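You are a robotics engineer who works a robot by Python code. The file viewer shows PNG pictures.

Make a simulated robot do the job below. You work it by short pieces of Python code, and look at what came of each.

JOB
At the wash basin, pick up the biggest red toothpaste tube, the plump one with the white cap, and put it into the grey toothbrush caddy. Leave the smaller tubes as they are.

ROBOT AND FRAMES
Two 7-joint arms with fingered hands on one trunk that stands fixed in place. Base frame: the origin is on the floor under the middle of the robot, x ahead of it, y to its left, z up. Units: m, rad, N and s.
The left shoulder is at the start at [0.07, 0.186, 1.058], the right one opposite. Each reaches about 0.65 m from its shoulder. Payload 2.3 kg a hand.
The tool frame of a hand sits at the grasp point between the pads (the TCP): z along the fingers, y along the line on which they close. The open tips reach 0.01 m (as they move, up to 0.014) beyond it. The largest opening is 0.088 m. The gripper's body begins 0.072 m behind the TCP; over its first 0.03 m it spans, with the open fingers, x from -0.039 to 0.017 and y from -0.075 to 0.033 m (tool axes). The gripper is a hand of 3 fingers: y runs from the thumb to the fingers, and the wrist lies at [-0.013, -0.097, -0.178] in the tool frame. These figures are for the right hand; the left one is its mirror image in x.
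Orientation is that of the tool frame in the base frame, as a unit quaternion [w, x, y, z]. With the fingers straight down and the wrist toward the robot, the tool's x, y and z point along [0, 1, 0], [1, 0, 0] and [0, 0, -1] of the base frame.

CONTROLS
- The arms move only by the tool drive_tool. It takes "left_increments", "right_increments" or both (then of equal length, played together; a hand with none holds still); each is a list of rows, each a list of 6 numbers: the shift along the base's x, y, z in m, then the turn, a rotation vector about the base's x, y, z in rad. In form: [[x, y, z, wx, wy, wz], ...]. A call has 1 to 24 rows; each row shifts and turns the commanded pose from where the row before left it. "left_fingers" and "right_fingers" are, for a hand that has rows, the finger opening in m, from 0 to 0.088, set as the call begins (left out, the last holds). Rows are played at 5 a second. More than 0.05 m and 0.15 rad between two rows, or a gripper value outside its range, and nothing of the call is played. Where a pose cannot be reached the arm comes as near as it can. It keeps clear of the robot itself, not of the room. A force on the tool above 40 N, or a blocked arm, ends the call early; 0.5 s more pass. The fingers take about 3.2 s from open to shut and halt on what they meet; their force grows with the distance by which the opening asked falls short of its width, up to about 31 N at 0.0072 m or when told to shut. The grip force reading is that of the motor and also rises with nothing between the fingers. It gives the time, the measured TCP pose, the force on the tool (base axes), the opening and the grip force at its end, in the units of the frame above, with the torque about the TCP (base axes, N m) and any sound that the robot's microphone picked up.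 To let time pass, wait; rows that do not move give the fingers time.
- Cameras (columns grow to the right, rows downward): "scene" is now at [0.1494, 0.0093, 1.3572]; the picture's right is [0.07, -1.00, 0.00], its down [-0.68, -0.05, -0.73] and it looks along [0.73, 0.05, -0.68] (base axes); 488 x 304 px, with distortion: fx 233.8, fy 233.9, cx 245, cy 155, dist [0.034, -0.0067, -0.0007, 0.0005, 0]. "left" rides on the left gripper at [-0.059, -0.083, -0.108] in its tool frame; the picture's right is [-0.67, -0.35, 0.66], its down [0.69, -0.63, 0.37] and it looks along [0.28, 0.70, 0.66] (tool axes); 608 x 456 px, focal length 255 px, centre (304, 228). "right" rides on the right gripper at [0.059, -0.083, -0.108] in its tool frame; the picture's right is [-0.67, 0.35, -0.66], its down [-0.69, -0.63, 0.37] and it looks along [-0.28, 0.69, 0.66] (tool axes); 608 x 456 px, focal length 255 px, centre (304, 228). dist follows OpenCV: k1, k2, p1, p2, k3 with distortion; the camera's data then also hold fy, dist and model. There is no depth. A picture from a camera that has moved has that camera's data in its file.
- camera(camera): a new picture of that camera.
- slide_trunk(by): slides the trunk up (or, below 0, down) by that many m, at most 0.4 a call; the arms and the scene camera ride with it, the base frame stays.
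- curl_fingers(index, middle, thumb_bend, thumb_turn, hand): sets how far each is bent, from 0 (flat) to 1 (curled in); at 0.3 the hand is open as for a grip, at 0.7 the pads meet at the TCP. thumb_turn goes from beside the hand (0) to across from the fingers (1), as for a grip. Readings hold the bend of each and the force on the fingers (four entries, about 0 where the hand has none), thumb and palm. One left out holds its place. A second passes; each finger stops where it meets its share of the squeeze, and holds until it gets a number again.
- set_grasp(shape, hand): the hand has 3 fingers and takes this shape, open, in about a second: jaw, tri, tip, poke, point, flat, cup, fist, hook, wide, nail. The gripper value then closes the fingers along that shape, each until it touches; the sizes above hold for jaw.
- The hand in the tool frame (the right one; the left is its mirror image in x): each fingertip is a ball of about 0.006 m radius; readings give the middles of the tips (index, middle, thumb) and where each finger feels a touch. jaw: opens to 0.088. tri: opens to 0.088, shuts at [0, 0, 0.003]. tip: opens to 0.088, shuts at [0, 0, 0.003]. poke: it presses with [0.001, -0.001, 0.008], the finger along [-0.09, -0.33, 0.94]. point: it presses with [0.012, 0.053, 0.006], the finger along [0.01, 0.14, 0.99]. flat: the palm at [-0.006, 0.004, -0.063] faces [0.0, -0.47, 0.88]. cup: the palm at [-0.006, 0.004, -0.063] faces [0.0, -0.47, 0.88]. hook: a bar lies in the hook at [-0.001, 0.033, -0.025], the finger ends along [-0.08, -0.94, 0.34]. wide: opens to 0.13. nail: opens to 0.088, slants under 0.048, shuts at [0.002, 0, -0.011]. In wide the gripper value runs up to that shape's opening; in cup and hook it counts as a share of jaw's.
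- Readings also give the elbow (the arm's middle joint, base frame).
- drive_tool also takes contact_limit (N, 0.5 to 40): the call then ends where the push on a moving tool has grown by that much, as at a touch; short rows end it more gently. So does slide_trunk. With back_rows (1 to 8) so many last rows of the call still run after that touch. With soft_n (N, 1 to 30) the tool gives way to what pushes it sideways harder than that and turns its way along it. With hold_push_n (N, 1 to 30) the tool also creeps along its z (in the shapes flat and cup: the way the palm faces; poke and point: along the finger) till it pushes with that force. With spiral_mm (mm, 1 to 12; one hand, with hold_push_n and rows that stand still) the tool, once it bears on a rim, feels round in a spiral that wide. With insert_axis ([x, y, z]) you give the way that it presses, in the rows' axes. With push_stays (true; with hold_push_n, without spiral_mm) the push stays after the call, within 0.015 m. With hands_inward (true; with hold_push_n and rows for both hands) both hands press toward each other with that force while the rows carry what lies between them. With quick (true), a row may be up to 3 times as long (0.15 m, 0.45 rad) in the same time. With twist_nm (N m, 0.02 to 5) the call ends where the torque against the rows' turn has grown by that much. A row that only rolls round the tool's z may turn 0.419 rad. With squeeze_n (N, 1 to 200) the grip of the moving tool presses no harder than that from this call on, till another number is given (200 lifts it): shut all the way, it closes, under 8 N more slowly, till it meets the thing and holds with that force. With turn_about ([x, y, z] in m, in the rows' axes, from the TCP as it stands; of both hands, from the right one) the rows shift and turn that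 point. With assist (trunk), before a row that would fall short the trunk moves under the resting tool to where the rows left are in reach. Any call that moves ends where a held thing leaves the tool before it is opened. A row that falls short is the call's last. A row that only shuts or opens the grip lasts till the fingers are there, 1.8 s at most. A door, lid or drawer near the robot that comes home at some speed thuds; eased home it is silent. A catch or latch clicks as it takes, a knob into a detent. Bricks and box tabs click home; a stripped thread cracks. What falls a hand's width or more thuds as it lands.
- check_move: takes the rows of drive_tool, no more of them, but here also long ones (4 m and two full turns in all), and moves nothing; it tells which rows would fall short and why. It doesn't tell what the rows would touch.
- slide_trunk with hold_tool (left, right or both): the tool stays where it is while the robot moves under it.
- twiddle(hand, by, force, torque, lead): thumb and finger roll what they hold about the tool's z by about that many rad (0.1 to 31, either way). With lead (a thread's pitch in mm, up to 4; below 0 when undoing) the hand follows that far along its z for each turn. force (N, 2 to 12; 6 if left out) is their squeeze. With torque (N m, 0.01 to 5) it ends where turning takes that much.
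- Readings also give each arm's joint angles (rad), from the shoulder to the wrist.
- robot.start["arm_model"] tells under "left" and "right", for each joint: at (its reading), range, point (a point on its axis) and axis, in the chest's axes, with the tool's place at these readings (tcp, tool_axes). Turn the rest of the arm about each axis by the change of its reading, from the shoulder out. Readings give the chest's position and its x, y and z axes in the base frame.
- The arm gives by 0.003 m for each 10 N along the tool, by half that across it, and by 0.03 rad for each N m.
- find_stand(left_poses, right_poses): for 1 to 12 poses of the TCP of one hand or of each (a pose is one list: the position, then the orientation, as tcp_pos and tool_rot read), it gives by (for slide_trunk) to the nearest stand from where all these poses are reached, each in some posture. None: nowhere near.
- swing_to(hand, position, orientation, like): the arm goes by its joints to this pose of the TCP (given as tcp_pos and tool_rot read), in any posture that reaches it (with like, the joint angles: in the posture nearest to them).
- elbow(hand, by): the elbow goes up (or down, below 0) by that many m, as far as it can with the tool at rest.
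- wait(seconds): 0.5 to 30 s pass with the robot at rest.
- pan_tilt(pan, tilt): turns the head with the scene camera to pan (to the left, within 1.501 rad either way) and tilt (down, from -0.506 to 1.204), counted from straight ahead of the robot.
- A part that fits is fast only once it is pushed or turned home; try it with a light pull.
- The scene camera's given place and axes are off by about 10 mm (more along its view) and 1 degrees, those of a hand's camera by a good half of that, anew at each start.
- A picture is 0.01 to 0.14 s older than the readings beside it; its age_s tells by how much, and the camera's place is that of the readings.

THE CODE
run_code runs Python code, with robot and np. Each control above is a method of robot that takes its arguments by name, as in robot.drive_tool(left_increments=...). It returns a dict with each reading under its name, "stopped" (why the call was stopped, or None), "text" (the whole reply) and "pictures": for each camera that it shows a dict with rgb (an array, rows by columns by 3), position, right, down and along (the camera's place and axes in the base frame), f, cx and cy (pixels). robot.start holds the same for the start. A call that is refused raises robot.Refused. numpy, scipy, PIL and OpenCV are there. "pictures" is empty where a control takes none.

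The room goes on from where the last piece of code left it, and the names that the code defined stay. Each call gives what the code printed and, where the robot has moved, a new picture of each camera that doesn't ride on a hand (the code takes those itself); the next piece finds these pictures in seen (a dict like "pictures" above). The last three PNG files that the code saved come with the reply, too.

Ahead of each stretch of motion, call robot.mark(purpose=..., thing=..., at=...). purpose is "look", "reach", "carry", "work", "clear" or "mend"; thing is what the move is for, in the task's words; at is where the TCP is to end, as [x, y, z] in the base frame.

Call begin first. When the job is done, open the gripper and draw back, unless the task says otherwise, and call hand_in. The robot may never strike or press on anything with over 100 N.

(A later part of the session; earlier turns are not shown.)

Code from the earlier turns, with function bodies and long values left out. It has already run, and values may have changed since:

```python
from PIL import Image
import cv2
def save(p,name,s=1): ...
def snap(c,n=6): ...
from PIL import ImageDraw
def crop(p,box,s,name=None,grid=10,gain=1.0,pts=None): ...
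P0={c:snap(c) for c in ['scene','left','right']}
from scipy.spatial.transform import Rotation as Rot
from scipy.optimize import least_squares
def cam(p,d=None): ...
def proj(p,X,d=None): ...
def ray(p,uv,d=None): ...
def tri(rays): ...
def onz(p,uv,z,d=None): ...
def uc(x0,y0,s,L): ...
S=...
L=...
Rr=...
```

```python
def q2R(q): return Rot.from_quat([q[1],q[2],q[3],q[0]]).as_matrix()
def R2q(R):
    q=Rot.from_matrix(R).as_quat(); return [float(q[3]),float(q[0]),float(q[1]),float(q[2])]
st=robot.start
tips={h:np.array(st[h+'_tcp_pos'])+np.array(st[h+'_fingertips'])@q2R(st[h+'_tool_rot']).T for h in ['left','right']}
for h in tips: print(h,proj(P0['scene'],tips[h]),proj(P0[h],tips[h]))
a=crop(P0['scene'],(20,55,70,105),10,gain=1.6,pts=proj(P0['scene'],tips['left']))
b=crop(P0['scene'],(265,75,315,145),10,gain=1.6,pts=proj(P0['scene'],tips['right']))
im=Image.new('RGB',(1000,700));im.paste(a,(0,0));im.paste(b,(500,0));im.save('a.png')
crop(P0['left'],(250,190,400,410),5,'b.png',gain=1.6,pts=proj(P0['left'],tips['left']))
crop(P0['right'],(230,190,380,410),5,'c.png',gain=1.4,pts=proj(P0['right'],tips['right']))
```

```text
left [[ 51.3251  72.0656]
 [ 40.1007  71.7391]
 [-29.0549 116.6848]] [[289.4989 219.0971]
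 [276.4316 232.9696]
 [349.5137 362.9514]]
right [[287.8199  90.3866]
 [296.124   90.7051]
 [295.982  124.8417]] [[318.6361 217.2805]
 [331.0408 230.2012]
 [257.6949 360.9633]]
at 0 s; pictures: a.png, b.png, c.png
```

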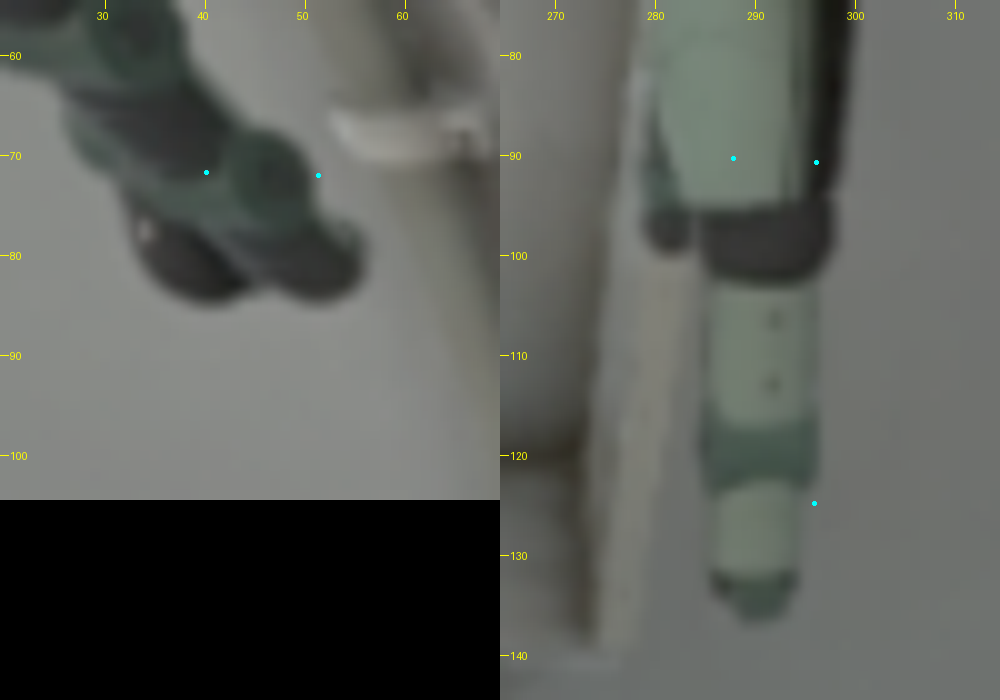

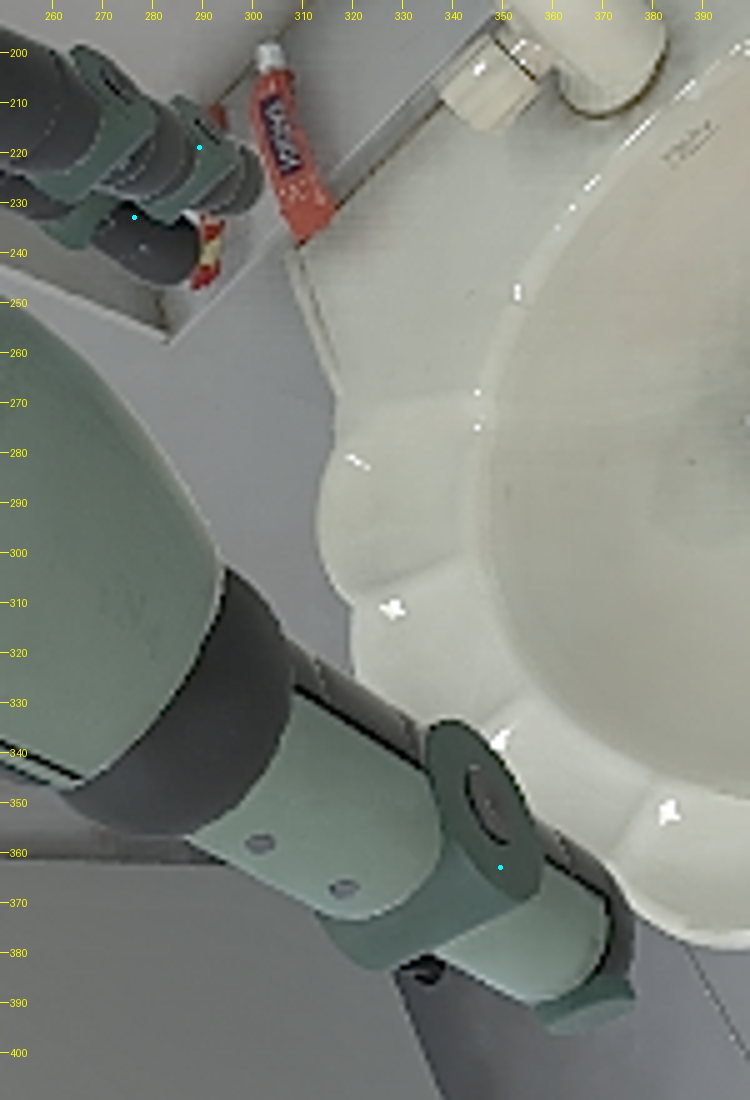

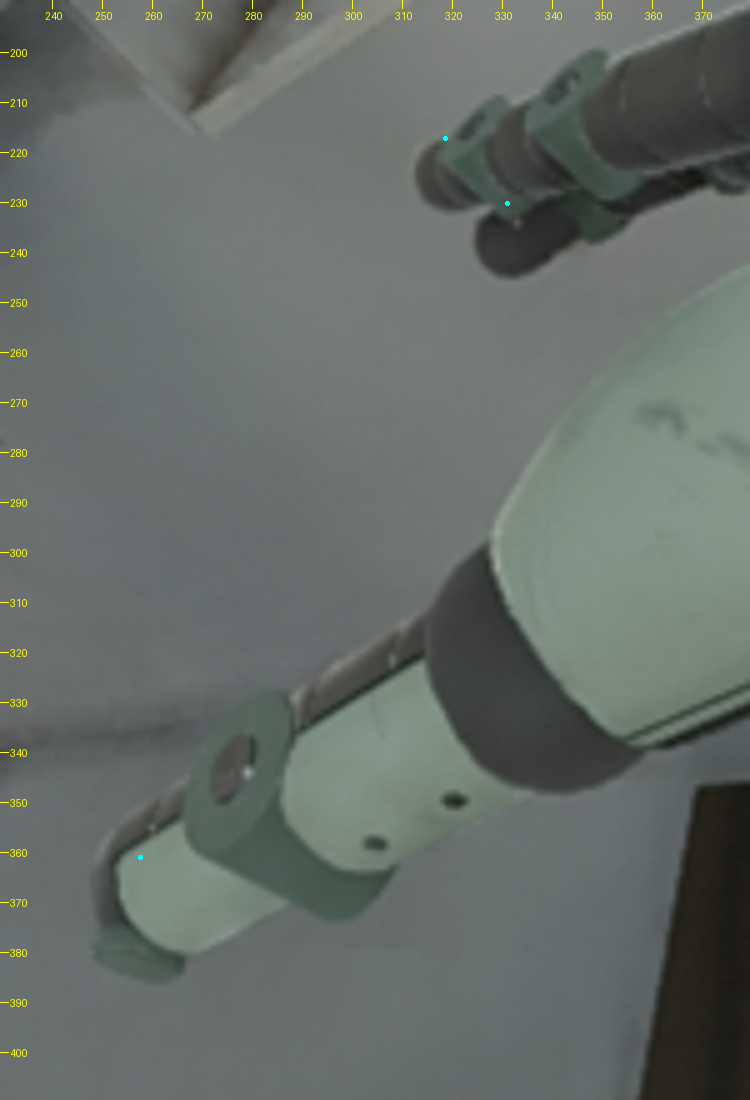

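```python
# views: name -> (picture, camera key)
V={'s0':(P0['scene'],'scene'),'l0':(P0['left'],'left'),'r0':(P0['right'],'right')}
obs={}
for i in range(22): obs['h%d'%i if i<20 else ['tailfar','tailnear'][i-20]]={'s0':S[i],'l0':L[i],'r0':Rr[i]}
sA=lambda *p:uc(95,20,6,[p])[0]; lA=lambda *p:uc(240,60,5,[p])[0]; rA=lambda *p:uc(0,0,4,[p])[0]
obs['scr1']={'s0':sA(454,135),'l0':lA(102,258)}
obs['scr2']={'s0':sA(574,139),'l0':lA(189,144)}
obs['nicheL']={'s0':sA(68,673),'l0':lA(219,993)}
obs['nicheR']={'s0':sA(1090,724),'l0':lA(1078,130),'r0':rA(1084,867)}
obs['smalltail']={'s0':sA(229,708),'l0':lA(352,895),'r0':rA(203,45)}
obs['wallline']={'s0':sA(612,580),'r0':rA(798,358)}
known=[('r0',tips['right'][0],(319.8,224.5)),('r0',tips['right'][1],(331.8,237.5)),('r0',tips['right'][2],(261.5,367.5)),
('l0',tips['left'][0],(294.7,224.7)),('l0',tips['left'][1],(282,238.7)),('l0',tips['left'][2],(362,375.5)),
('s0',tips['left'][0],(51.3,80.3)),('s0',tips['left'][1],(40.3,80.3)),('s0',tips['right'][0],(281.8,96.5)),('s0',tips['right'][2],(289.9,131.5))]
CK=['scene','left','right']
def bundle(verbose=True):
    names=list(obs)
    X0=np.array([tri([ray(V[v][0],uv) for v,uv in obs[n].items()])[0] for n in names])
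    def res(x):
        D={k:x[6*i:6*i+6] for i,k in enumerate(CK)}; X=x[18:].reshape(-1,3); r=[]
        for n,Xi in zip(names,X):
            for v,uv in obs[n].items(): r+=list((proj(V[v][0],Xi,D[V[v][1]])[0]-uv)/0.5)
        for v,Xi,uv in known: r+=list((proj(V[v][0],Xi,D[V[v][1]])[0]-uv)/1.0)
        r+=list(D['scene']/[.007,.007,.012,.012,.012,.012])
        for k in ['left','right']: r+=list(D[k]/[.004,.004,.006,.007,.007,.007])
        return np.array(r)
    s=least_squares(res,np.r_[np.zeros(18),X0.ravel()],loss='soft_l1',x_scale=0.01)
    D={k:s.x[6*i:6*i+6] for i,k in enumerate(CK)}; X=dict(zip(names,s.x[18:].reshape(-1,3)))
    C=np.linalg.inv(s.jac.T@s.jac); sd=np.sqrt(np.diag(C))[18:].reshape(-1,3)
    if verbose:
        print(D,'rms',np.sqrt(np.mean(s.fun**2)))
        for n,e in zip(names,sd):
            if n[0]!='h' or n in('h0','h4','h15','h19'): print(n,X[n],e,[np.round(proj(V[v][0],X[n],D[V[v][1]])[0]-uv,1).tolist() for v,uv in obs[n].items()])
        for v,Xi,uv in known: print(v,np.round(proj(V[v][0],Xi,D[V[v][1]])[0]-uv,1))
    return D,X
D,X=bundle()
```

```text
{'scene': array([-0.0001, -0.0064, -0.0111,  0.0033,  0.0188,  0.0025]), 'left': array([-0.0047, -0.0019,  0.003 ,  0.0128,  0.002 , -0.0009]), 'right': array([-0.0009, -0.0047, -0.0038,  0.0025, -0.0021, -0.0016])} rms 0.3580822311795375
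h0 [0.6344 0.1056 0.9549] [0.0039 0.0015 0.0047] [[0.0, 0.1], [0.1, 0.0], [0.0, -0.1]]
h4 [0.6344 0.053  0.9551] [0.0041 0.0014 0.0049] [[0.0, -0.0], [-0.0, -0.0], [-0.0, 0.0]]
h15 [0.643  0.1056 0.8745] [0.0046 0.0018 0.0064] [[0.0, -0.1], [0.2, 0.2], [0.1, -0.1]]
h19 [0.6437 0.0529 0.8736] [0.0048 0.0017 0.0066] [[-0.2, 0.0], [0.0, 0.0], [0.1, 0.0]]
tailfar [0.5727 0.1716 0.7199] [0.0042 0.0024 0.009 ] [[-0.1, -0.0], [0.2, 0.1], [0.1, -0.1]]
tailnear [0.5323 0.1715 0.7245] [0.0036 0.0023 0.0085] [[0.2, -0.2], [0.1, 0.2], [0.0, -0.1]]
scr1 [0.8243 0.2503 1.1502] [0.0091 0.0028 0.0042] [[-0.0, 0.0], [-0.0, -0.0]]
scr2 [0.8267 0.1953 1.1496] [0.0085 0.0022 0.004 ] [[-0.0, 0.1], [-0.0, -0.0]]
nicheL [0.7537 0.5047 0.8785] [0.0127 0.01   0.0127] [[-0.1, 0.2], [-0.1, -0.2]]
nicheR [ 0.7497 -0.0692  0.8811] [0.0085 0.0036 0.0089] [[0.4, -0.2], [-0.4, -0.2], [-0.7, 0.3]]
smalltail [0.7328 0.4049 0.8804] [0.0064 0.0051 0.0073] [[-0.1, -0.8], [-0.2, -0.1], [-0.2, 0.3]]
wallline [0.8798 0.2239 0.8721] [0.0215 0.0085 0.0173] [[0.3, 0.2], [-0.0, -0.2]]
r0 [0.2 0.1]
r0 [ 0.4 -0.4]
r0 [-0.2  0.1]
l0 [0.8 0.2]
l0 [0.1 0.2]
l0 [-0.5 -0.2]
s0 [0.  0.1]
s0 [-0.2 -0.3]
s0 [0.1 0.3]
s0 [-0.3 -0.4]
at 0 s; pictures: none, as the robot has not moved
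```

```python
def rect(p,d,z,xr,yr,res=0.0003,gain=1.3,grid=0.01):
    xs=np.arange(xr[1],xr[0],-res); ys=np.arange(yr[1],yr[0],-res)
    XX,YY=np.meshgrid(xs,ys,indexing='ij')
    uv=proj(p,np.c_[XX.ravel(),YY.ravel(),np.full(XX.size,z)],d).astype(np.float32)
    a=cv2.remap(p['rgb'],uv[:,0].reshape(XX.shape),uv[:,1].reshape(XX.shape),cv2.INTER_CUBIC)
    a=np.clip(255*(a/255.)**(1/gain),0,255).astype(np.uint8)
    im=Image.fromarray(a); dr=ImageDraw.Draw(im,'RGBA')
    if grid:
        for x in np.arange(np.ceil(xr[0]/grid)*grid,xr[1],grid):
            Y=(xr[1]-x)/res; dr.line([(0,Y),(im.width,Y)],fill=(255,255,0,50)); dr.text((0,Y),'%.2f'%x,fill=(255,255,0))
        for y in np.arange(np.ceil(yr[0]/grid)*grid,yr[1],grid):
            Xp=(yr[1]-y)/res; dr.line([(Xp,0),(Xp,im.height)],fill=(255,255,0,50)); dr.text((Xp,0),'%.2f'%y,fill=(255,255,0))
    return im
def hcat(ims,name):
    im=Image.new('RGB',(sum(i.width for i in ims),max(i.height for i in ims)));x=0
    for i in ims: im.paste(i,(x,0)); x+=i.width
    im.save(name)
def T(**k): return tri([ray(V[v][0],uv,D[V[v][1]]) for v,uv in k.items()])
sC=lambda *p:uc(195,95,12,[p])[0]; lC=lambda *p:uc(355,65,9,[p])[0]; rC=lambda *p:uc(150,95,9,[p])[0]
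print('left junction',T(s0=sC(180,305),l0=lC(210,660),r0=rC(410,185)))
print('rear junction',T(s0=sC(412,192),l0=lC(270,385),r0=rC(815,320)))
print('yellow brush top',T(s0=sC(345,140),l0=lC(292,338),r0=rC(705,205)))
print('yellow brush mid',T(s0=sC(350,220),l0=lC(340,400),r0=rC(665,305)))
print('green brush top',T(s0=sC(305,285),l0=lC(445,440),r0=rC(490,345)))
print('right brush rear top',T(s0=sC(645,195),l0=lC(570,100),r0=rC(1000,585)))
print('blue cap',T(l0=lC(340,565),r0=rC(485,315)))
sT=lambda *p:uc(140,185,14,[p])[0]; lT=lambda *p:uc(390,225,13,[p])[0]; rT=lambda *p:uc(0,140,10,[p])[0]
print('cap end',T(s0=sT(203,345),l0=lT(165,697)))
print('shoulder',T(s0=sT(300,347),l0=lT(255,635),r0=rT(55,305)))
print('drain',T(s0=sT(615,305),l0=lT(445,365),r0=rT(575,535)))
print('tap base',T(s0=sA(535,798),r0=rA(493,478)))
print('tap spout',T(s0=sA(430,735),l0=lA(660,710),r0=rA(258,305)))
hcat([rect(V[v][0],D[V[v][1]],0.992,(0.6,0.74),(0.01,0.15)) for v in V],'a.png')
```

```text
left junction (array([0.6834, 0.132 , 0.9949]), [0.0003, 0.0002, 0.0002])
rear junction (array([0.7247, 0.0808, 1.0021]), [0.0013, 0.001, 0.0014])
yellow brush top (array([0.6669, 0.0899, 1.0501]), [0.0013, 0.0005, 0.0008])
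yellow brush mid (array([0.6686, 0.0883, 1.0297]), [0.0007, 0.0, 0.0007])
green brush top (array([0.6231, 0.0918, 1.0431]), [0.0005, 0.0003, 0.0008])
right brush rear top (array([0.6757, 0.025 , 1.0339]), [0.0011, 0.0008, 0.0003])
blue cap (array([0.6632, 0.1063, 1.0055]), [0.0004, 0.0004])
cap end (array([0.5523, 0.3047, 0.7445]), [0.0021, 0.0021])
shoulder (array([0.5538, 0.2846, 0.7402]), [0.0012, 0.0008, 0.0013])
drain (array([0.5816, 0.2266, 0.7191]), [0.0015, 0.0011, 0.0008])
tap base (array([0.6908, 0.2292, 0.86  ]), [0.0005, 0.0005])
tap spout (array([0.5807, 0.2228, 0.9952]), [0.0002, 0.0006, 0.0005])
at 0 s; pictures: a.png
```

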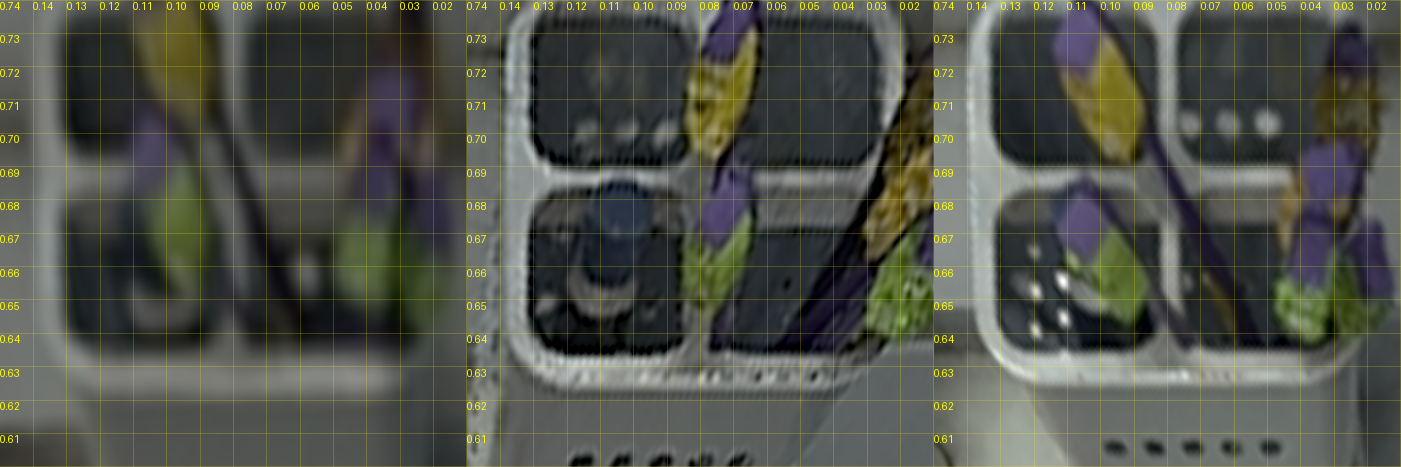

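```python
hcat([rect(V[v][0],D[V[v][1]],0.998,(0.61,0.75),(0.01,0.15)) for v in V],'a.png')
hcat([rect(V[v][0],D[V[v][1]],0.732,(0.49,0.63),(0.15,0.32),res=0.00035) for v in V],'b.png')
hcat([rect(V[v][0],D[V[v][1]],0.86,(0.25,0.9),(-0.1,0.56),res=0.0013,grid=0.05) for v in V],'c.png')
```

```text
at 0 s; pictures: a.png, b.png, c.png
```

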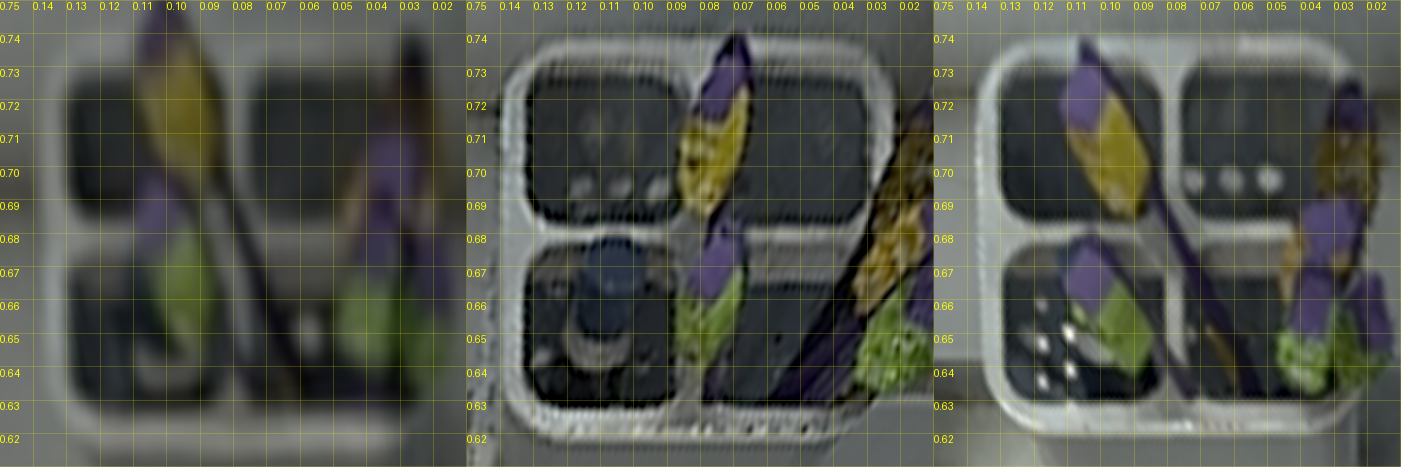

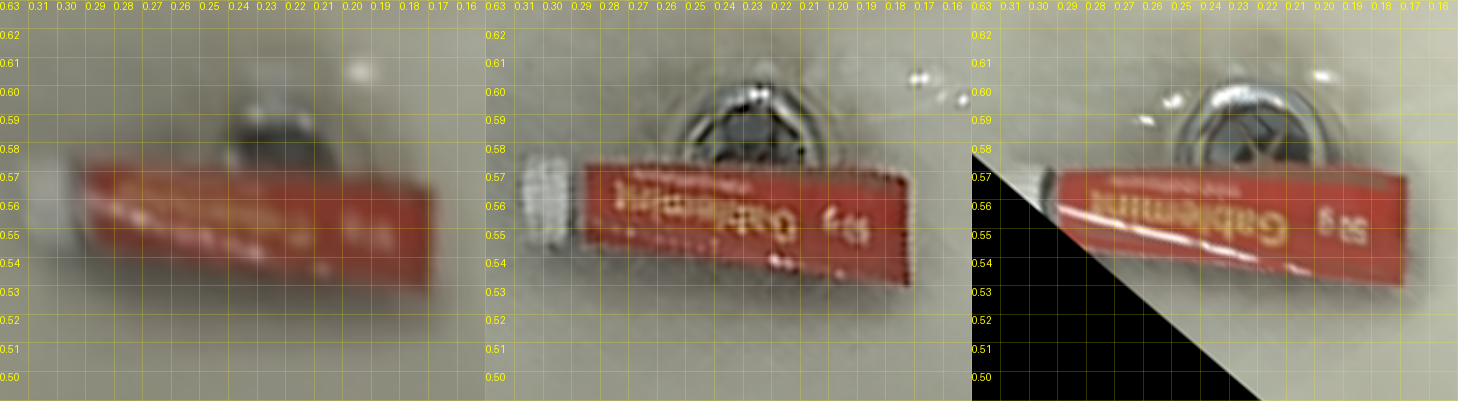

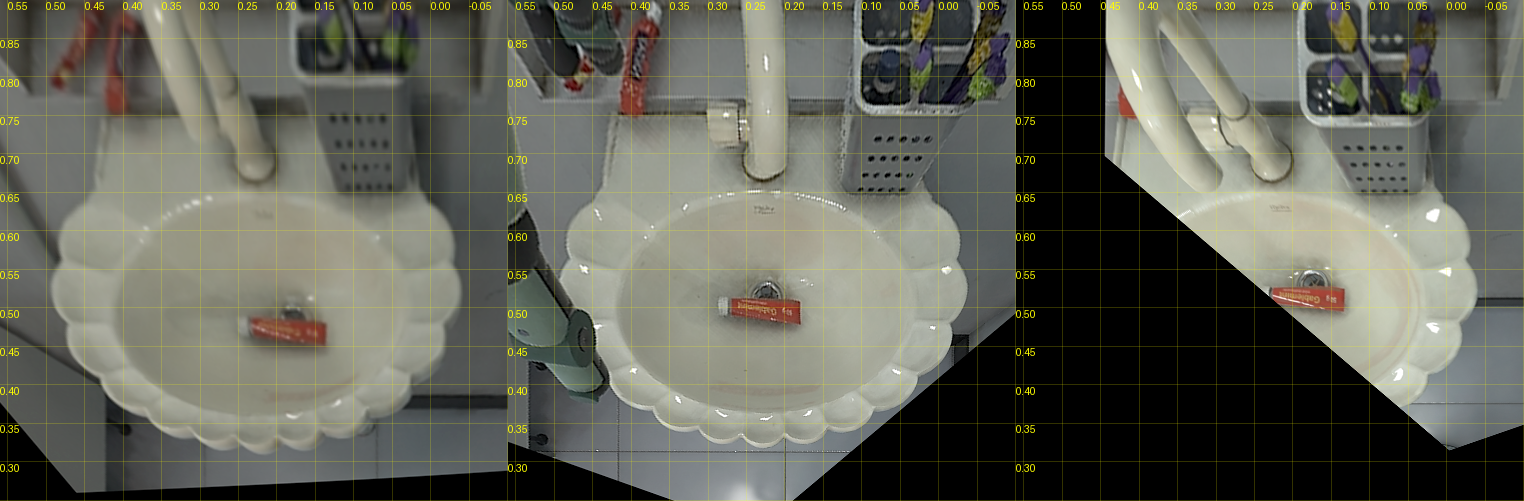

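```python
AM=st['arm_model']['left']
lo,hi=np.array(AM['range']).T
def fk(q,trunk=0,full=False):
    R=np.eye(3);t=np.zeros(3);pts=[]
    for i in range(7):
        a=np.array(AM['axis'][i]);a=a/np.linalg.norm(a);p=np.array(AM['point'][i])
        pts.append(R@p+t)
        Ri=Rot.from_rotvec(a*(q[i]-AM['at'][i])).as_matrix()
        t=t+R@(p-Ri@p);R=R@Ri
    C=np.array(st['chest axes']).T;c=np.array(st['chest position'])+[0,0,trunk]
    pos=C@(R@np.array(AM['tcp'])+t)+c; Rt=C@R@np.array(AM['tool_axes']).T
    if full: return pos,Rt,np.array(pts)@C.T+c
    return pos,Rt
q0=np.array(st['left_joint angles'])
print(fk(q0,full=True))
for e in [0.035,0.1,0.2,0.3,0.4,0.5,0.6]:
    q=q0.copy();q[3]=e;pts=fk(q,full=True)[2];print(e,np.linalg.norm(pts[5]-pts[1]))
def Rins(opt,psi,th):
    psi,th=np.radians([psi,th])
    z=np.array([np.cos(psi)*np.cos(th),np.sin(psi)*np.cos(th),-np.sin(th)])
    y=np.array([np.sin(psi),-np.cos(psi),0])*(1 if opt==1 else -1)
    return np.c_[np.cross(y,z),y,z]
for opt,psis in [(1,[0,10,22,35]),(2,[-25,-38,-50,-60])]:
    for psi in psis:
        out=[]
        for th in [0,10,20,30,40]:
            r=robot.find_stand(left_poses=[[0.703,0.11,1.06]+R2q(Rins(opt,psi,th))])
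            out.append(r.get('by',r['text']))
        print(opt,psi,out)
print(r)
```

```text
(array([0.3575, 0.2665, 1.2345]), array([[ 0.    ,  1.    ,  0.0029],
       [ 1.    , -0.0001,  0.0002],
       [ 0.0002,  0.0029, -1.    ]]), array([[0.0698, 0.132 , 1.0572],
       [0.0698, 0.1858, 1.0572],
       [0.0866, 0.2272, 1.1093],
       [0.1383, 0.3071, 1.2402],
       [0.1752, 0.3125, 1.301 ],
       [0.26  , 0.2791, 1.412 ],
       [0.2932, 0.2792, 1.3682]]))
0.035 0.440765315943448
0.1 0.4417779544667837
0.2 0.44242597495707403
0.3 0.44196987947196054
0.4 0.44041081169887514
0.5 0.43775268579985643
0.6 0.4340021771758409
1 0 [None, None, None, None, None]
1 10 [None, None, None, None, None]
1 22 [None, None, None, None, None]
1 35 [None, None, None, None, None]
2 -25 [None, None, None, None, None]
2 -38 [None, None, None, None, None]
2 -50 [None, None, None, None, None]
2 -60 [None, None, None, None, None]
{'stopped': None, 'text': 'by: None', 'by': None, 'pictures': {}}
at 0 s; pictures: scene
```

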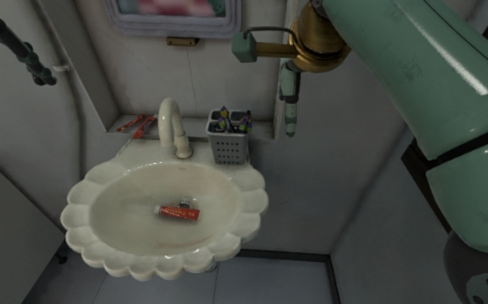

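```python
import time
def maxx(R,y=0.11,z=1.06):
    a,b=0.60,0.71;by=None
    for _ in range(6):
        m=(a+b)/2;r=robot.find_stand(left_poses=[[m,y,z]+R2q(R)])
        if r['by'] is None:b=m
        else:a=m;by=r['by']
    return round(a,3),by
t0=time.time()
for opt,psis in [(1,[22]),(2,[-36])]:
    for psi in psis:
        print(opt,psi,[maxx(Rins(opt,psi,th)) for th in [0,15,30]],time.time()-t0)
p0=np.array(st['left_tcp_pos']);R0=q2R(st['left_tool_rot'])
def inc(pa,Ra,pb,Rb): return [float(v) for v in np.r_[np.array(pb)-pa,Rot.from_matrix(Rb@Ra.T).as_rotvec()]]
for opt,psi in [(1,22),(2,-36)]:
  for th in [5,20]:
    R=Rins(opt,psi,th);pa=np.array([0.6,0.11,1.15])
    rows=[inc(p0,R0,pa,R),[0.06,0,-0.08,0,0,0]]+[[0.01,0,0,0,0,0]]*6
    print(opt,th,robot.check_move(left_increments=rows)['text'])
```

```text
1 22 [(0.688, 0.0), (0.677, 0.1), (0.66, 0.1)] 2.1218314170837402
2 -36 [(0.688, 0.0), (0.682, 0.0), (0.67, 0.1)] 4.2023303508758545
1 5 left hand would fall short: row 8 (row 8: the arm is stretched; short by 0.011 m and 0.0 rad; no clear posture reaches the last pose from here; with assist the robot looks for a place from which the rows are in reach)
left fingertips at the last pose, as now bent (base frame): [[0.738, 0.064, 1.064], [0.74, 0.064, 1.078], [0.7, 0.156, 1.069]]
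1 20 left hand would fall short: row 1, 2, 3, 4, 5, 6, 7, 8 (row 1: joint 7 at its end (1 is at the shoulder); short by 0.199 m and 1.117 rad; no clear posture reaches the last pose from here; with assist the robot looks for a place from which the rows are in reach)
left fingertips at the last pose, as now bent (base frame): [[0.737, 0.064, 1.064], [0.742, 0.065, 1.077], [0.7, 0.156, 1.069]]
2 5 left hand would fall short: row 8 (row 8: the arm is stretched; short by 0.008 m and 0.0 rad; no clear posture reaches the last pose from here; with assist the robot looks for a place from which the rows are in reach)
left fingertips at the last pose, as now bent (base frame): [[0.749, 0.147, 1.074], [0.749, 0.148, 1.06], [0.69, 0.068, 1.069]]
2 20 left hand would fall short: row 7, 8 (row 7: the arm is stretched; short by 0.009 m and 0.0 rad; no clear posture reaches the last pose from here; with assist the robot looks for a place from which the rows are in reach)
left fingertips at the last pose, as now bent (base frame): [[0.75, 0.147, 1.074], [0.747, 0.15, 1.06], [0.69, 0.068, 1.069]]
at 0 s; pictures: scene
```

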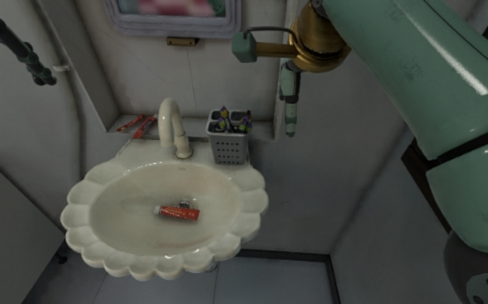

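```python
print('ledge cap end',T(s0=sA(372,567),l0=lA(318,694)))
for n,uv in [('tailL',lA(352,895)),('tailR',lA(386,860)),('cap',lA(318,694)),('shL',lA(301,730)),('shR',lA(343,722))]:
    print(n,onz(P0['left'],uv,0.887,D['left']))
for uv in [sA(130,665),sA(300,568)]: print(onz(P0['scene'],uv,0.887,D['scene']))
hcat([crop(P0['scene'],(110,105,165,145),12,gain=1.3),crop(P0['left'],(280,190,330,255),12,gain=1.3)],'a.png')
print('tap top',T(s0=sA(445,500),l0=lA(520,560),r0=rA(470,50)))
```

```text
ledge cap end (array([0.8316, 0.3512, 0.9084]), [0.0012, 0.0012])
tailL [0.7256 0.4017 0.887 ]
tailR [0.7262 0.3757 0.887 ]
cap [0.8603 0.3579 0.887 ]
shL [0.849  0.3785 0.887 ]
shR [0.8265 0.3545 0.887 ]
[0.7541 0.4665 0.887 ]
[0.8568 0.4095 0.887 ]
tap top (array([0.6187, 0.215 , 1.0722]), [0.01, 0.0138, 0.0038])
at 0 s; pictures: a.png
```

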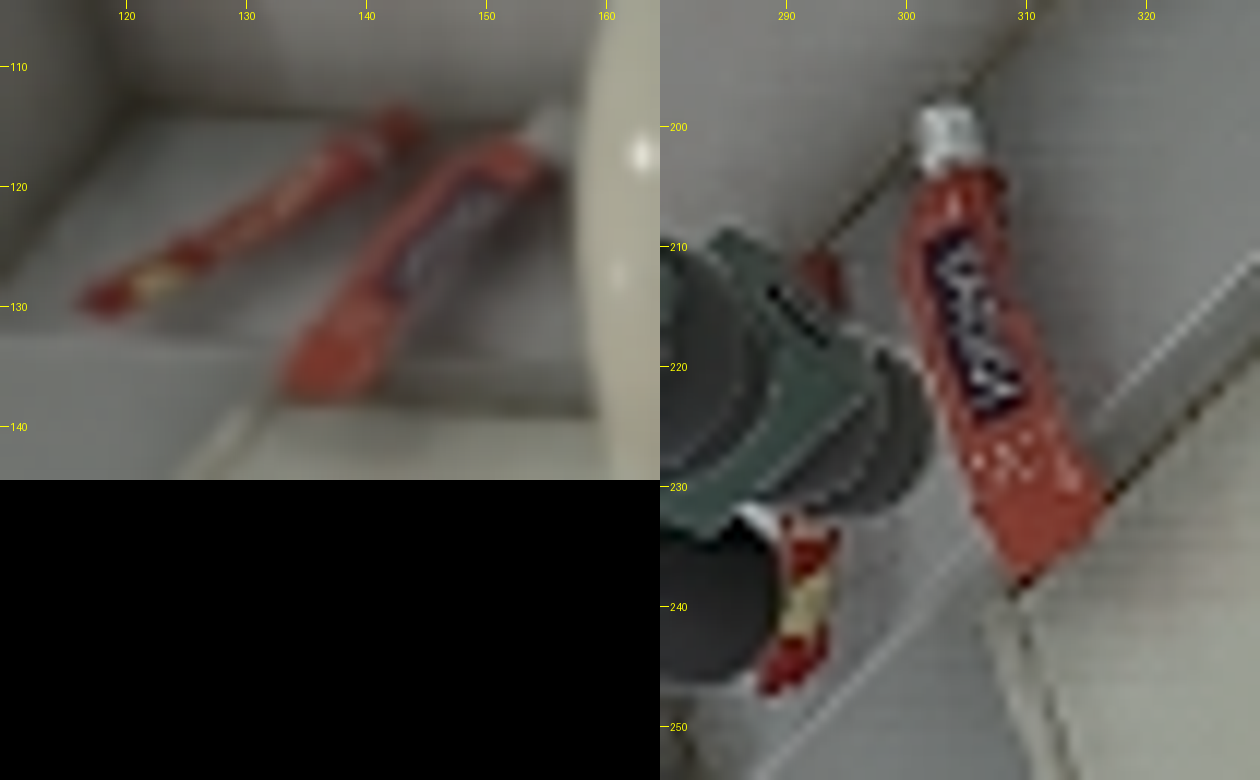

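```python
from scipy.interpolate import CubicSpline, PchipInterpolator
from scipy.spatial.transform import RotationSpline, Slerp
def traj(P,Rs,n,ease=0.25):
    P=np.array(P,float); Q=Rot.from_matrix(np.array(Rs))
    d=np.maximum(np.linalg.norm(np.diff(P,axis=0),axis=1)/0.05,(Q[1:]*Q[:-1].inv()).magnitude()/0.15)
    s=np.r_[0,np.cumsum(d)];s/=s[-1]
    tt=(np.arange(n)+0.5)/n; v=np.minimum(1,np.minimum(tt,1-tt)/ease); u=np.clip(np.r_[0,np.cumsum(v)]/v.sum(),0,1)
    pp=PchipInterpolator(s,P)(u); rr=(RotationSpline(s,Q) if len(P)>2 else Slerp(s,Q))(u).as_matrix()
    rows=[inc(pp[i],rr[i],pp[i+1],rr[i+1]) for i in range(n)]
    a=np.array(rows); print('max step',np.linalg.norm(a[:,:3],axis=1).max().round(3),np.linalg.norm(a[:,3:],axis=1).max().round(3))
    return rows,pp,rr
def Rgrasp(u,al,beta=0):
    u=np.array(u,float);u/=np.linalg.norm(u)
    y=np.cross(u,[0,0,1]);y/=np.linalg.norm(y); n=np.cross(u,y)  # n points down
    b=np.radians(beta); y,n=y*np.cos(b)-n*np.sin(b), n*np.cos(b)+y*np.sin(b)
    a=np.radians(al); z=n*np.cos(a)-u*np.sin(a)
    return np.c_[np.cross(y,z),y,z]
Rg=Rgrasp([0.02,0.99,0.12],14);print(Rg)
pg=np.array([0.555,0.275,0.735])
for tr0 in [0,-0.03]:
  for th in [7,11]:
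    Ri=Rins(1,22,th); sl=Slerp([0,1],Rot.from_matrix([Rg,Ri])); a=np.array([0,0,tr0]); b=np.array([0,0,0.065])
    W=[(p0,R0),(np.array([0.46,0.28,0.98])-a,Rg),(pg+[0,0.007,0.07]-a,Rg),(pg-a,Rg),(np.array([0.49,0.25,0.93])-b,sl(0.2).as_matrix()),(np.array([0.50,0.15,1.1])-b,sl(0.75).as_matrix()),(np.array([0.62,0.135,1.16])-b,Ri),(np.array([0.695,0.112,1.125])-b,Ri),(np.array([0.70,0.11,1.06])-b,Ri)]
    rows=[inc(*W[i],*W[i+1]) for i in range(len(W)-1)]
    print(tr0,th,robot.check_move(left_increments=rows)['text'])
```

```text
[[ 0.02    0.9998 -0.0025]
 [ 0.9922 -0.0202 -0.1234]
 [-0.1234  0.     -0.9924]]
0 7 left hand would fall short: row 3 (row 3: joint 7 at its end (1 is at the shoulder); short by 0.039 m and 0.0 rad; another posture of the arm reaches the last pose; with assist the robot looks for a place from which the rows are in reach)
left fingertips at the last pose, as now bent (base frame): [[0.718, 0.064, 0.989], [0.721, 0.064, 1.003], [0.68, 0.156, 0.994]]
0 11 left hand would fall short: row 3 (row 3: joint 7 at its end (1 is at the shoulder); short by 0.039 m and 0.0 rad; another posture of the arm reaches the last pose; with assist the robot looks for a place from which the rows are in reach)
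left fingertips at the last pose, as now bent (base frame): [[0.717, 0.064, 0.989], [0.721, 0.064, 1.003], [0.68, 0.156, 0.994]]
-0.03 7 every row is in reach
left fingertips at the last pose, as now bent (base frame): [[0.718, 0.064, 0.989], [0.721, 0.064, 1.003], [0.68, 0.156, 0.994]]
-0.03 11 every row is in reach
left fingertips at the last pose, as now bent (base frame): [[0.717, 0.064, 0.989], [0.721, 0.064, 1.003], [0.68, 0.156, 0.994]]
at 0 s; pictures: scene
```

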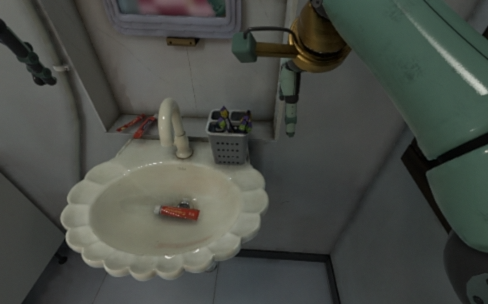

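```python
def ik(p,R,qs,trunk=0,fix3=None,lim=True):
    def f(q):
        a,B=fk(q,trunk); r=np.r_[(a+[0.003,0,0]-p)*10,Rot.from_matrix(B@R.T).as_rotvec(),0.002*(q-qs)]
        return r if fix3 is None else np.r_[r,q[2]-fix3]
    l,h=lo.copy(),hi.copy(); l[3]=0.2
    if not lim: l[[4,6]]=-9;h[[4,6]]=9
    s=least_squares(f,np.clip(qs,l+1e-3,h-1e-3),bounds=(l,h))
    return s.x,np.linalg.norm(s.fun[:3])/10,np.linalg.norm(s.fun[3:6])
for name,p,R,tr in [('mid',np.array([0.46,0.28,0.98]),Rg,0),('grasp',pg,Rg,0),('ins',np.array([0.698,0.11,1.06]),Rins(1,22,10),0.065),('pre',np.array([0.695,0.11,1.12]),Rins(1,22,10),0.065)]:
    print(name)
    for j3 in [-1.5,-1,-0.5,0,0.5,1,1.5,2]:
        q,e1,e2=ik(p,R,np.array([1.4,0.2,j3,0.5,2.0,0.7,-2.9]),tr,j3,lim=False)
        print(q.round(2),round(e1,4),round(e2,3),fk(q,tr,True)[2][3])
```

```text
mid
[ 1.95 -0.38 -1.5   1.64  5.01  1.53 -4.38] 0.0 0.0 [0.2759 0.1226 1.1373]
[ 2.32 -0.26 -1.    1.64  4.67  1.13 -4.43] 0.0 0.0 [0.2436 0.1458 1.2024]
[ 2.63  0.08 -0.5   1.64  4.1   0.66 -4.23] 0.0 0.0 [0.1981 0.2145 1.2458]
[ 2.77  0.59  0.    1.64  2.72  0.49 -3.21] 0.0 0.0 [0.1607 0.3123 1.2263]
[ 2.63  0.97  0.5   1.64  1.95  0.81 -2.72] 0.0 0.0 [0.1551 0.368  1.1687]
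[ 2.32  1.14  1.    1.64  1.7   1.04 -2.64] 0.0 0.0 [0.1618 0.385  1.126 ]
[ 1.95  1.19  1.5   1.64  1.55  1.21 -2.64] 0.0 0.0 [0.1702 0.3891 1.0954]
[ 1.57  1.16  2.    1.64  1.41  1.37 -2.65] 0.0 0.0 [0.1808 0.387  1.0667]
grasp
[ 1.23 -0.01 -1.5   0.65  5.5   0.89 -4.1 ] 0.0 0.0 [0.2851 0.2054 0.9788]
[ 1.38  0.04 -1.    0.65  5.09  0.75 -4.23] 0.0 0.0 [0.2913 0.2133 1.0017]
[ 1.49  0.15 -0.5   0.65  4.61  0.58 -4.27] 0.0 0.0 [0.2919 0.2318 1.0191]
[ 1.53  0.31  0.    0.65  3.97  0.41 -4.12] 0.0 0.0 [0.2866 0.2557 1.0257]
[ 1.49  0.46  0.5   0.65  3.11  0.35 -3.71] 0.0 0.0 [0.2775 0.2775 1.0204]
[ 1.38  0.56  1.    0.65  2.32  0.41 -3.33] 0.0 0.0 [0.2675 0.2917 1.0064]
[ 1.23  0.61  1.5   0.65  1.78  0.54 -3.19] 0.0 0.0 [0.2588 0.2973 0.9883]
[ 1.07  0.58  2.    0.65  1.37  0.68 -3.19] 0.0 0.0 [0.2524 0.2942 0.9688]
ins
[ 1.55 -0.4  -1.5   0.6  -0.25  0.48  0.26] 0.0017 0.01 [0.2893 0.1174 1.116 ]
[ 1.69 -0.38 -1.    0.65 -0.38  0.44 -0.09] 0.0 0.0 [0.2892 0.1183 1.1367]
[ 1.8  -0.27 -0.5   0.65  2.64 -0.38 -3.6 ] 0.0 0.0 [0.2918 0.1343 1.1532]
[ 1.84 -0.12 -0.    0.65  2.57 -0.29 -4.04] 0.0 0.0 [0.2949 0.1575 1.1603]
[ 1.8   0.03  0.5   0.65  2.69 -0.2  -4.68] 0.0 0.0 [0.2975 0.1817 1.1546]
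[ 1.69  0.14  1.    0.65  0.01  0.16 -2.49] 0.0 0.0 [0.2989 0.1995 1.138 ]
[ 1.55  0.19  1.5   0.65  0.45  0.2  -3.42] 0.0 0.0 [0.2987 0.2069 1.1155]
[ 1.4   0.17  2.    0.65  0.57  0.28 -4.02] 0.0 0.0 [0.2972 0.2027 1.0924]
pre
[ 1.69 -0.4  -1.5   0.61 -0.54  0.54  0.54] 0.0023 0.018 [0.2879 0.1174 1.1476]
[ 1.84 -0.39 -1.    0.67 -0.67  0.46  0.21] 0.0 0.0 [0.2838 0.1156 1.1686]
[ 1.95 -0.28 -0.5   0.67 -0.84  0.34 -0.1 ] 0.0 0.0 [0.2841 0.1326 1.1864]
[ 1.99 -0.12 -0.    0.67  2.21 -0.2  -3.66] 0.0 0.0 [0.2863 0.1573 1.1943]
[ 1.95  0.04  0.5   0.67  2.8  -0.08 -4.75] 0.0 0.0 [0.2899 0.1831 1.1888]
[ 1.84  0.16  1.    0.68  0.87  0.15 -3.31] 0.0 0.0 [0.2939 0.2021 1.1714]
[ 1.69  0.21  1.5   0.68  0.9   0.28 -3.82] 0.0 0.0 [0.2971 0.2099 1.1478]
[ 1.53  0.18  2.    0.67  0.75  0.41 -4.16] 0.0 0.0 [0.299  0.2055 1.1232]
at 0 s; pictures: none, as the robot has not moved
```

```python
for tr in [-0.04,-0.07,-0.1]:
    for j3 in [1,1.5,2]:
        q,e1,e2=ik(pg,Rg,np.array([1.4,0.2,j3,0.5,2.0,0.7,-2.9]),tr,j3,lim=False)
        print(tr,q.round(2),round(e1,4),round(e2,3),fk(q,tr,True)[2][3])
for tr0 in [-0.05,-0.07]:
  for th,psi in [(10,22),(10,16),(13,22)]:
    Ri=Rins(1,psi,th); sl=Slerp([0,1],Rot.from_matrix([Rg,Ri])); a=np.array([0,0,tr0]); b=np.array([0,0,0.065])
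    W=[(p0,R0),(np.array([0.46,0.28,0.98])-a,Rg),(pg+[0,0.007,0.07]-a,Rg),(pg-a-[0,0,0.01],Rg),(np.array([0.49,0.25,0.95])-b,sl(0.2).as_matrix()),(np.array([0.50,0.15,1.1])-b,sl(0.75).as_matrix()),(np.array([0.62,0.135,1.16])-b,Ri),(np.array([0.695,0.112,1.125])-b,Ri),(np.array([0.70,0.11,1.06])-b,Ri)]+[(np.array([0.70+0.003*k,0.11,1.06])-b,Ri) for k in range(1,6)]
    rows=[inc(*W[i],*W[i+1]) for i in range(len(W)-1)]
    print(tr0,th,psi,robot.check_move(left_increments=rows)['text'].split('\n')[0])
```

```text
-0.04 [ 1.53  0.66  1.    0.85  2.07  0.46 -3.09] 0.0 0.0 [0.2617 0.3109 0.9963]
-0.04 [ 1.33  0.71  1.5   0.85  1.62  0.62 -3.  ] 0.0 0.0 [0.2523 0.3178 0.9706]
-0.04 [ 1.13  0.68  2.    0.85  1.28  0.79 -3.03] 0.0 0.0 [0.2461 0.314  0.9437]
-0.07 [ 1.62  0.71  1.    0.94  1.98  0.52 -3.  ] 0.0 0.0 [0.257  0.3194 0.9846]
-0.07 [ 1.41  0.76  1.5   0.94  1.58  0.7  -2.94] 0.0 0.0 [0.2489 0.3267 0.9557]
-0.07 [ 1.18  0.73  2.    0.94  1.27  0.87 -2.97] 0.0 0.0 [0.2442 0.3227 0.926 ]
-0.1 [ 1.71  0.73  1.    1.    1.95  0.58 -2.96] 0.0 0.0 [0.2527 0.3246 0.9708]
-0.1 [ 1.48  0.79  1.5   1.    1.57  0.77 -2.9 ] 0.0 0.0 [0.2465 0.332  0.94  ]
-0.1 [ 1.25  0.76  2.    1.    1.27  0.95 -2.94] 0.0 0.0 [0.244  0.328  0.9088]
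-0.05 10 22 left hand would fall short: row 12, 13 (row 12: joint 7 at its end (1 is at the shoulder); short by 0.005 m and 0.0 rad; no clear posture reaches the last pose from here; with assist the robot looks for a place from which the rows are in reach)
-0.05 10 16 left hand would fall short: row 11, 12, 13 (row 11: the arm is stretched; short by 0.005 m and 0.0 rad; no clear posture reaches the last pose from here; with assist the robot looks for a place from which the rows are in reach)
-0.05 13 22 left hand would fall short: row 11, 12, 13 (row 11: the arm is stretched; short by 0.004 m and 0.0 rad; no clear posture reaches the last pose from here; with assist the robot looks for a place from which the rows are in reach)
-0.07 10 22 left hand would fall short: row 12, 13 (row 12: the arm is stretched; short by 0.005 m and 0.0 rad; no clear posture reaches the last pose from here; with assist the robot looks for a place from which the rows are in reach)
-0.07 10 16 left hand would fall short: row 11, 12, 13 (row 11: the arm is stretched; short by 0.004 m and 0.0 rad; no clear posture reaches the last pose from here; with assist the robot looks for a place from which the rows are in reach)
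-0.07 13 22 left hand would fall short: row 11, 12, 13 (row 11: the arm is stretched; short by 0.005 m and 0.0 rad; no clear posture reaches the last pose from here; with assist the robot looks for a place from which the rows are in reach)
at 0 s; pictures: scene
```

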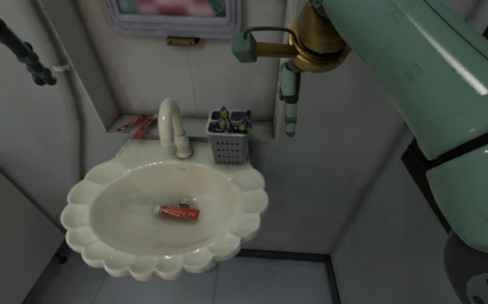

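```python
pre=np.array([0.553,0.282,0.80])
robot.mark(purpose='reach',thing='biggest red toothpaste tube',at=[0.555,0.275,0.735])
r=robot.slide_trunk(by=-0.07)
def cur(r): return np.array(r['left_tcp_pos']),q2R(r['left_tool_rot'])
def show(r):
    print('stopped',r['stopped'])
    for k in r:
        if k.startswith('left_') or k in('t','chest position','chest axes') or 'sound' in k: print(k,r[k])
p,R=cur(r);print(p,r['stopped'])
rows,pp,rr=traj([p,[0.46,0.282,0.97],pre],[R,Rg,Rg],14)
c=robot.check_move(left_increments=rows)['text'];print(c)
if c.startswith('every'):
    r=robot.drive_tool(left_increments=rows,left_fingers=0.055);show(r)
    P1={c:snap(c) for c in ['scene','left','right']}; r1=r
    save(P1['left'],'left.png',2);save(P1['right'],'right.png',2)
```

```text
[0.3636 0.269  1.1646] None
max step 0.039 0.026
every row is in reach
left fingertips at the last pose, as now bent (base frame): [[0.6, 0.274, 0.798], [0.601, 0.288, 0.795], [0.501, 0.281, 0.798]]
stopped None
t 5.4
left_tcp_pos [0.552, 0.2797, 0.7993]
left_tool_rot [0.045, 0.712, 0.7, -0.044]
left_wrist_force [0.6, -0.6, 0.2]
left_moment [0.02, 0.01, 0.01]
left_gripper_width 0.0572
left_grasp_force 0.0
left_shape jaw
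left_bend [0.45, 0.45, 0.44, 0.99]
left_finger forces [0.0, 0.0, 0.0, 0.0, 0.0, 0.1]
left_fingertips [[-0.0057, 0.0334, 0.0042], [0.0092, 0.0341, 0.003], [0.0001, -0.0347, 0.0028]]
left_joint angles [1.798, 0.798, 1.058, 1.084, 1.847, 0.682, -2.887]
left_elbow [0.2397, 0.3358, 1.0156]
chest position [0.0052, 0.0036, 0.9885]
chest axes [[1.0, 0.0, -0.0054], [0.0, 1.0, -0.0022], [0.0054, 0.0022, 1.0]]
at 5 s; pictures: scene, left.png, right.png
```

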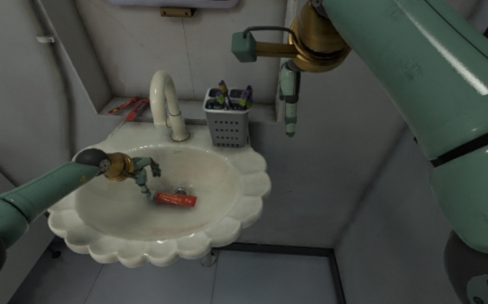

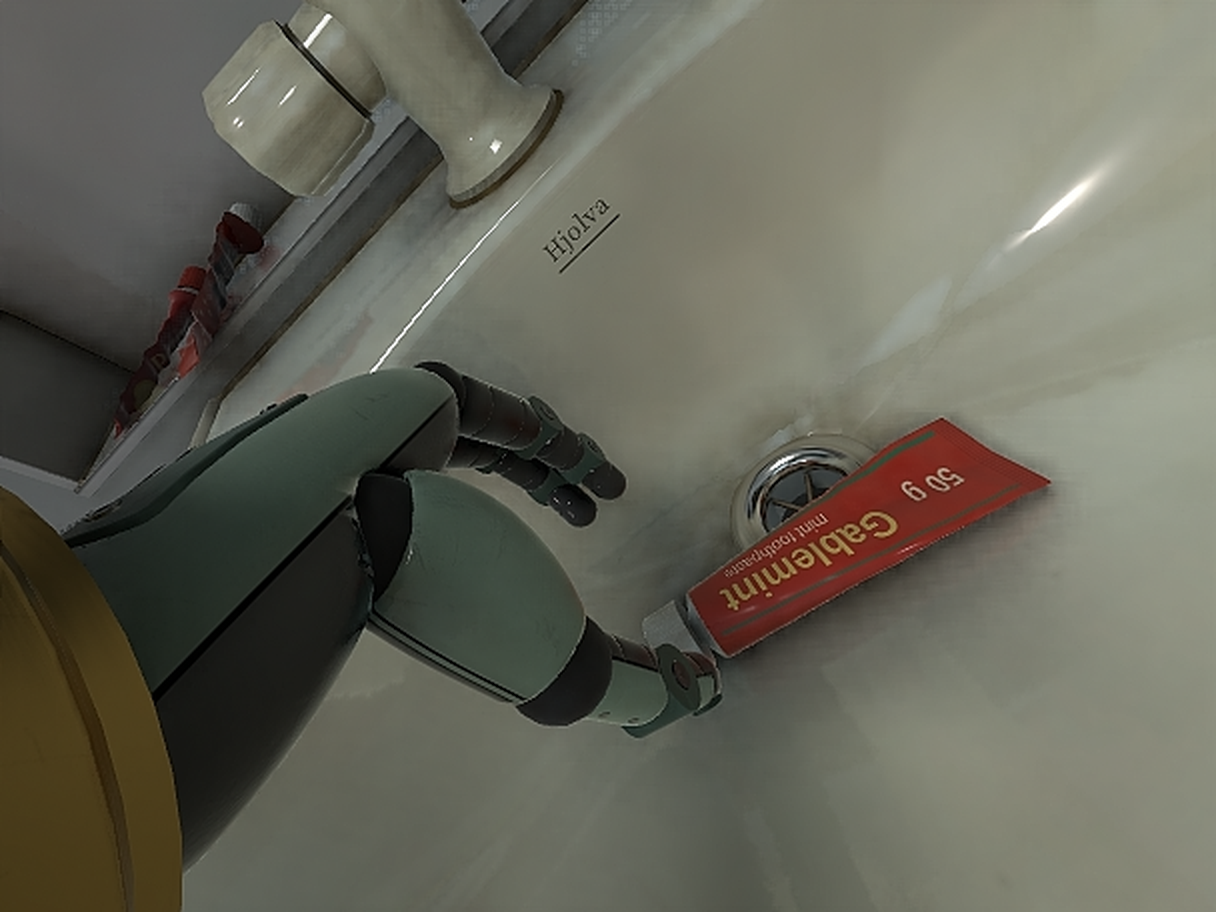

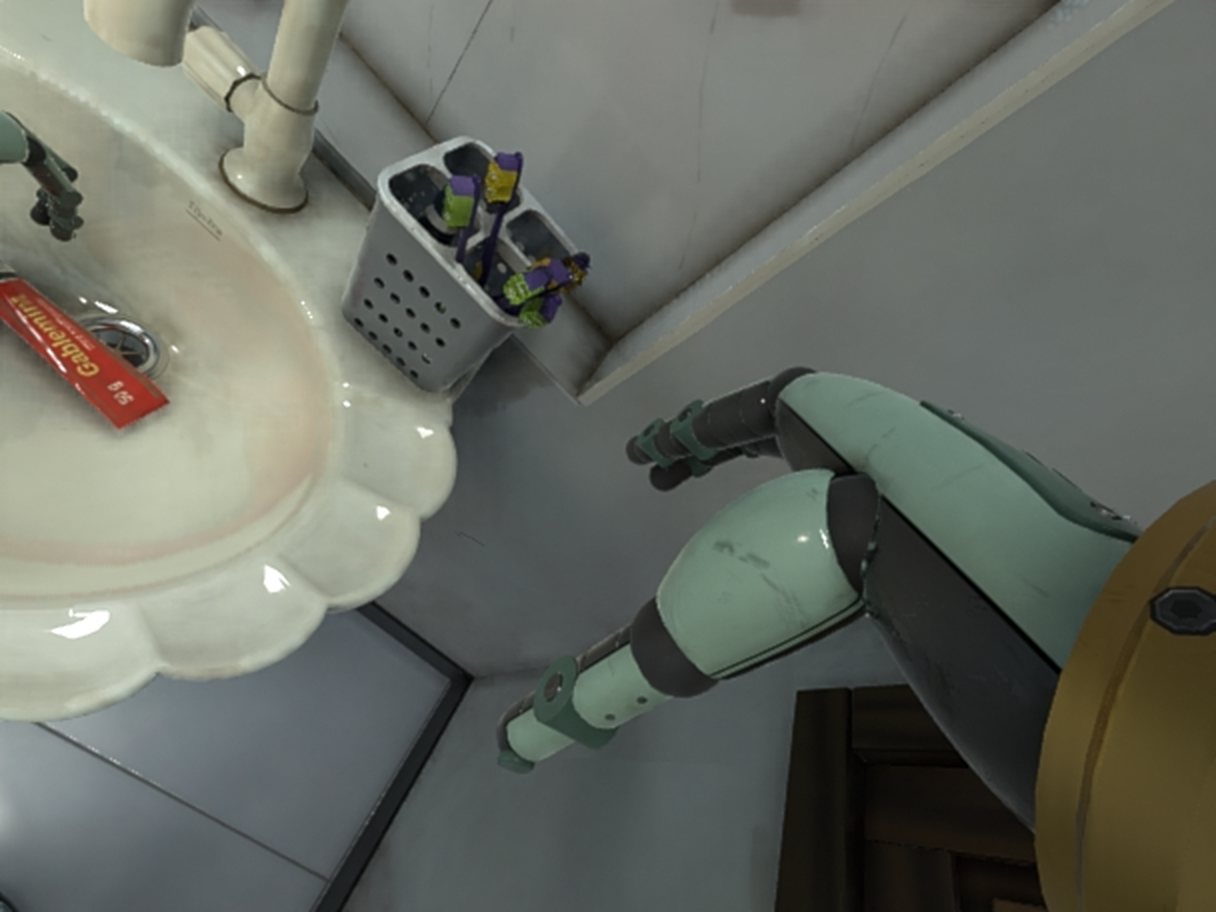

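```python
crop(P1['left'],(260,190,540,380),5,'a.png',gain=1.5)
crop(P1['right'],(0,60,130,225),7,'b.png',gain=1.2)
crop(P1['right'],(160,55,305,210),8,'c.png',gain=1.4)
```

```text
at 5 s; pictures: a.png, b.png, c.png
```

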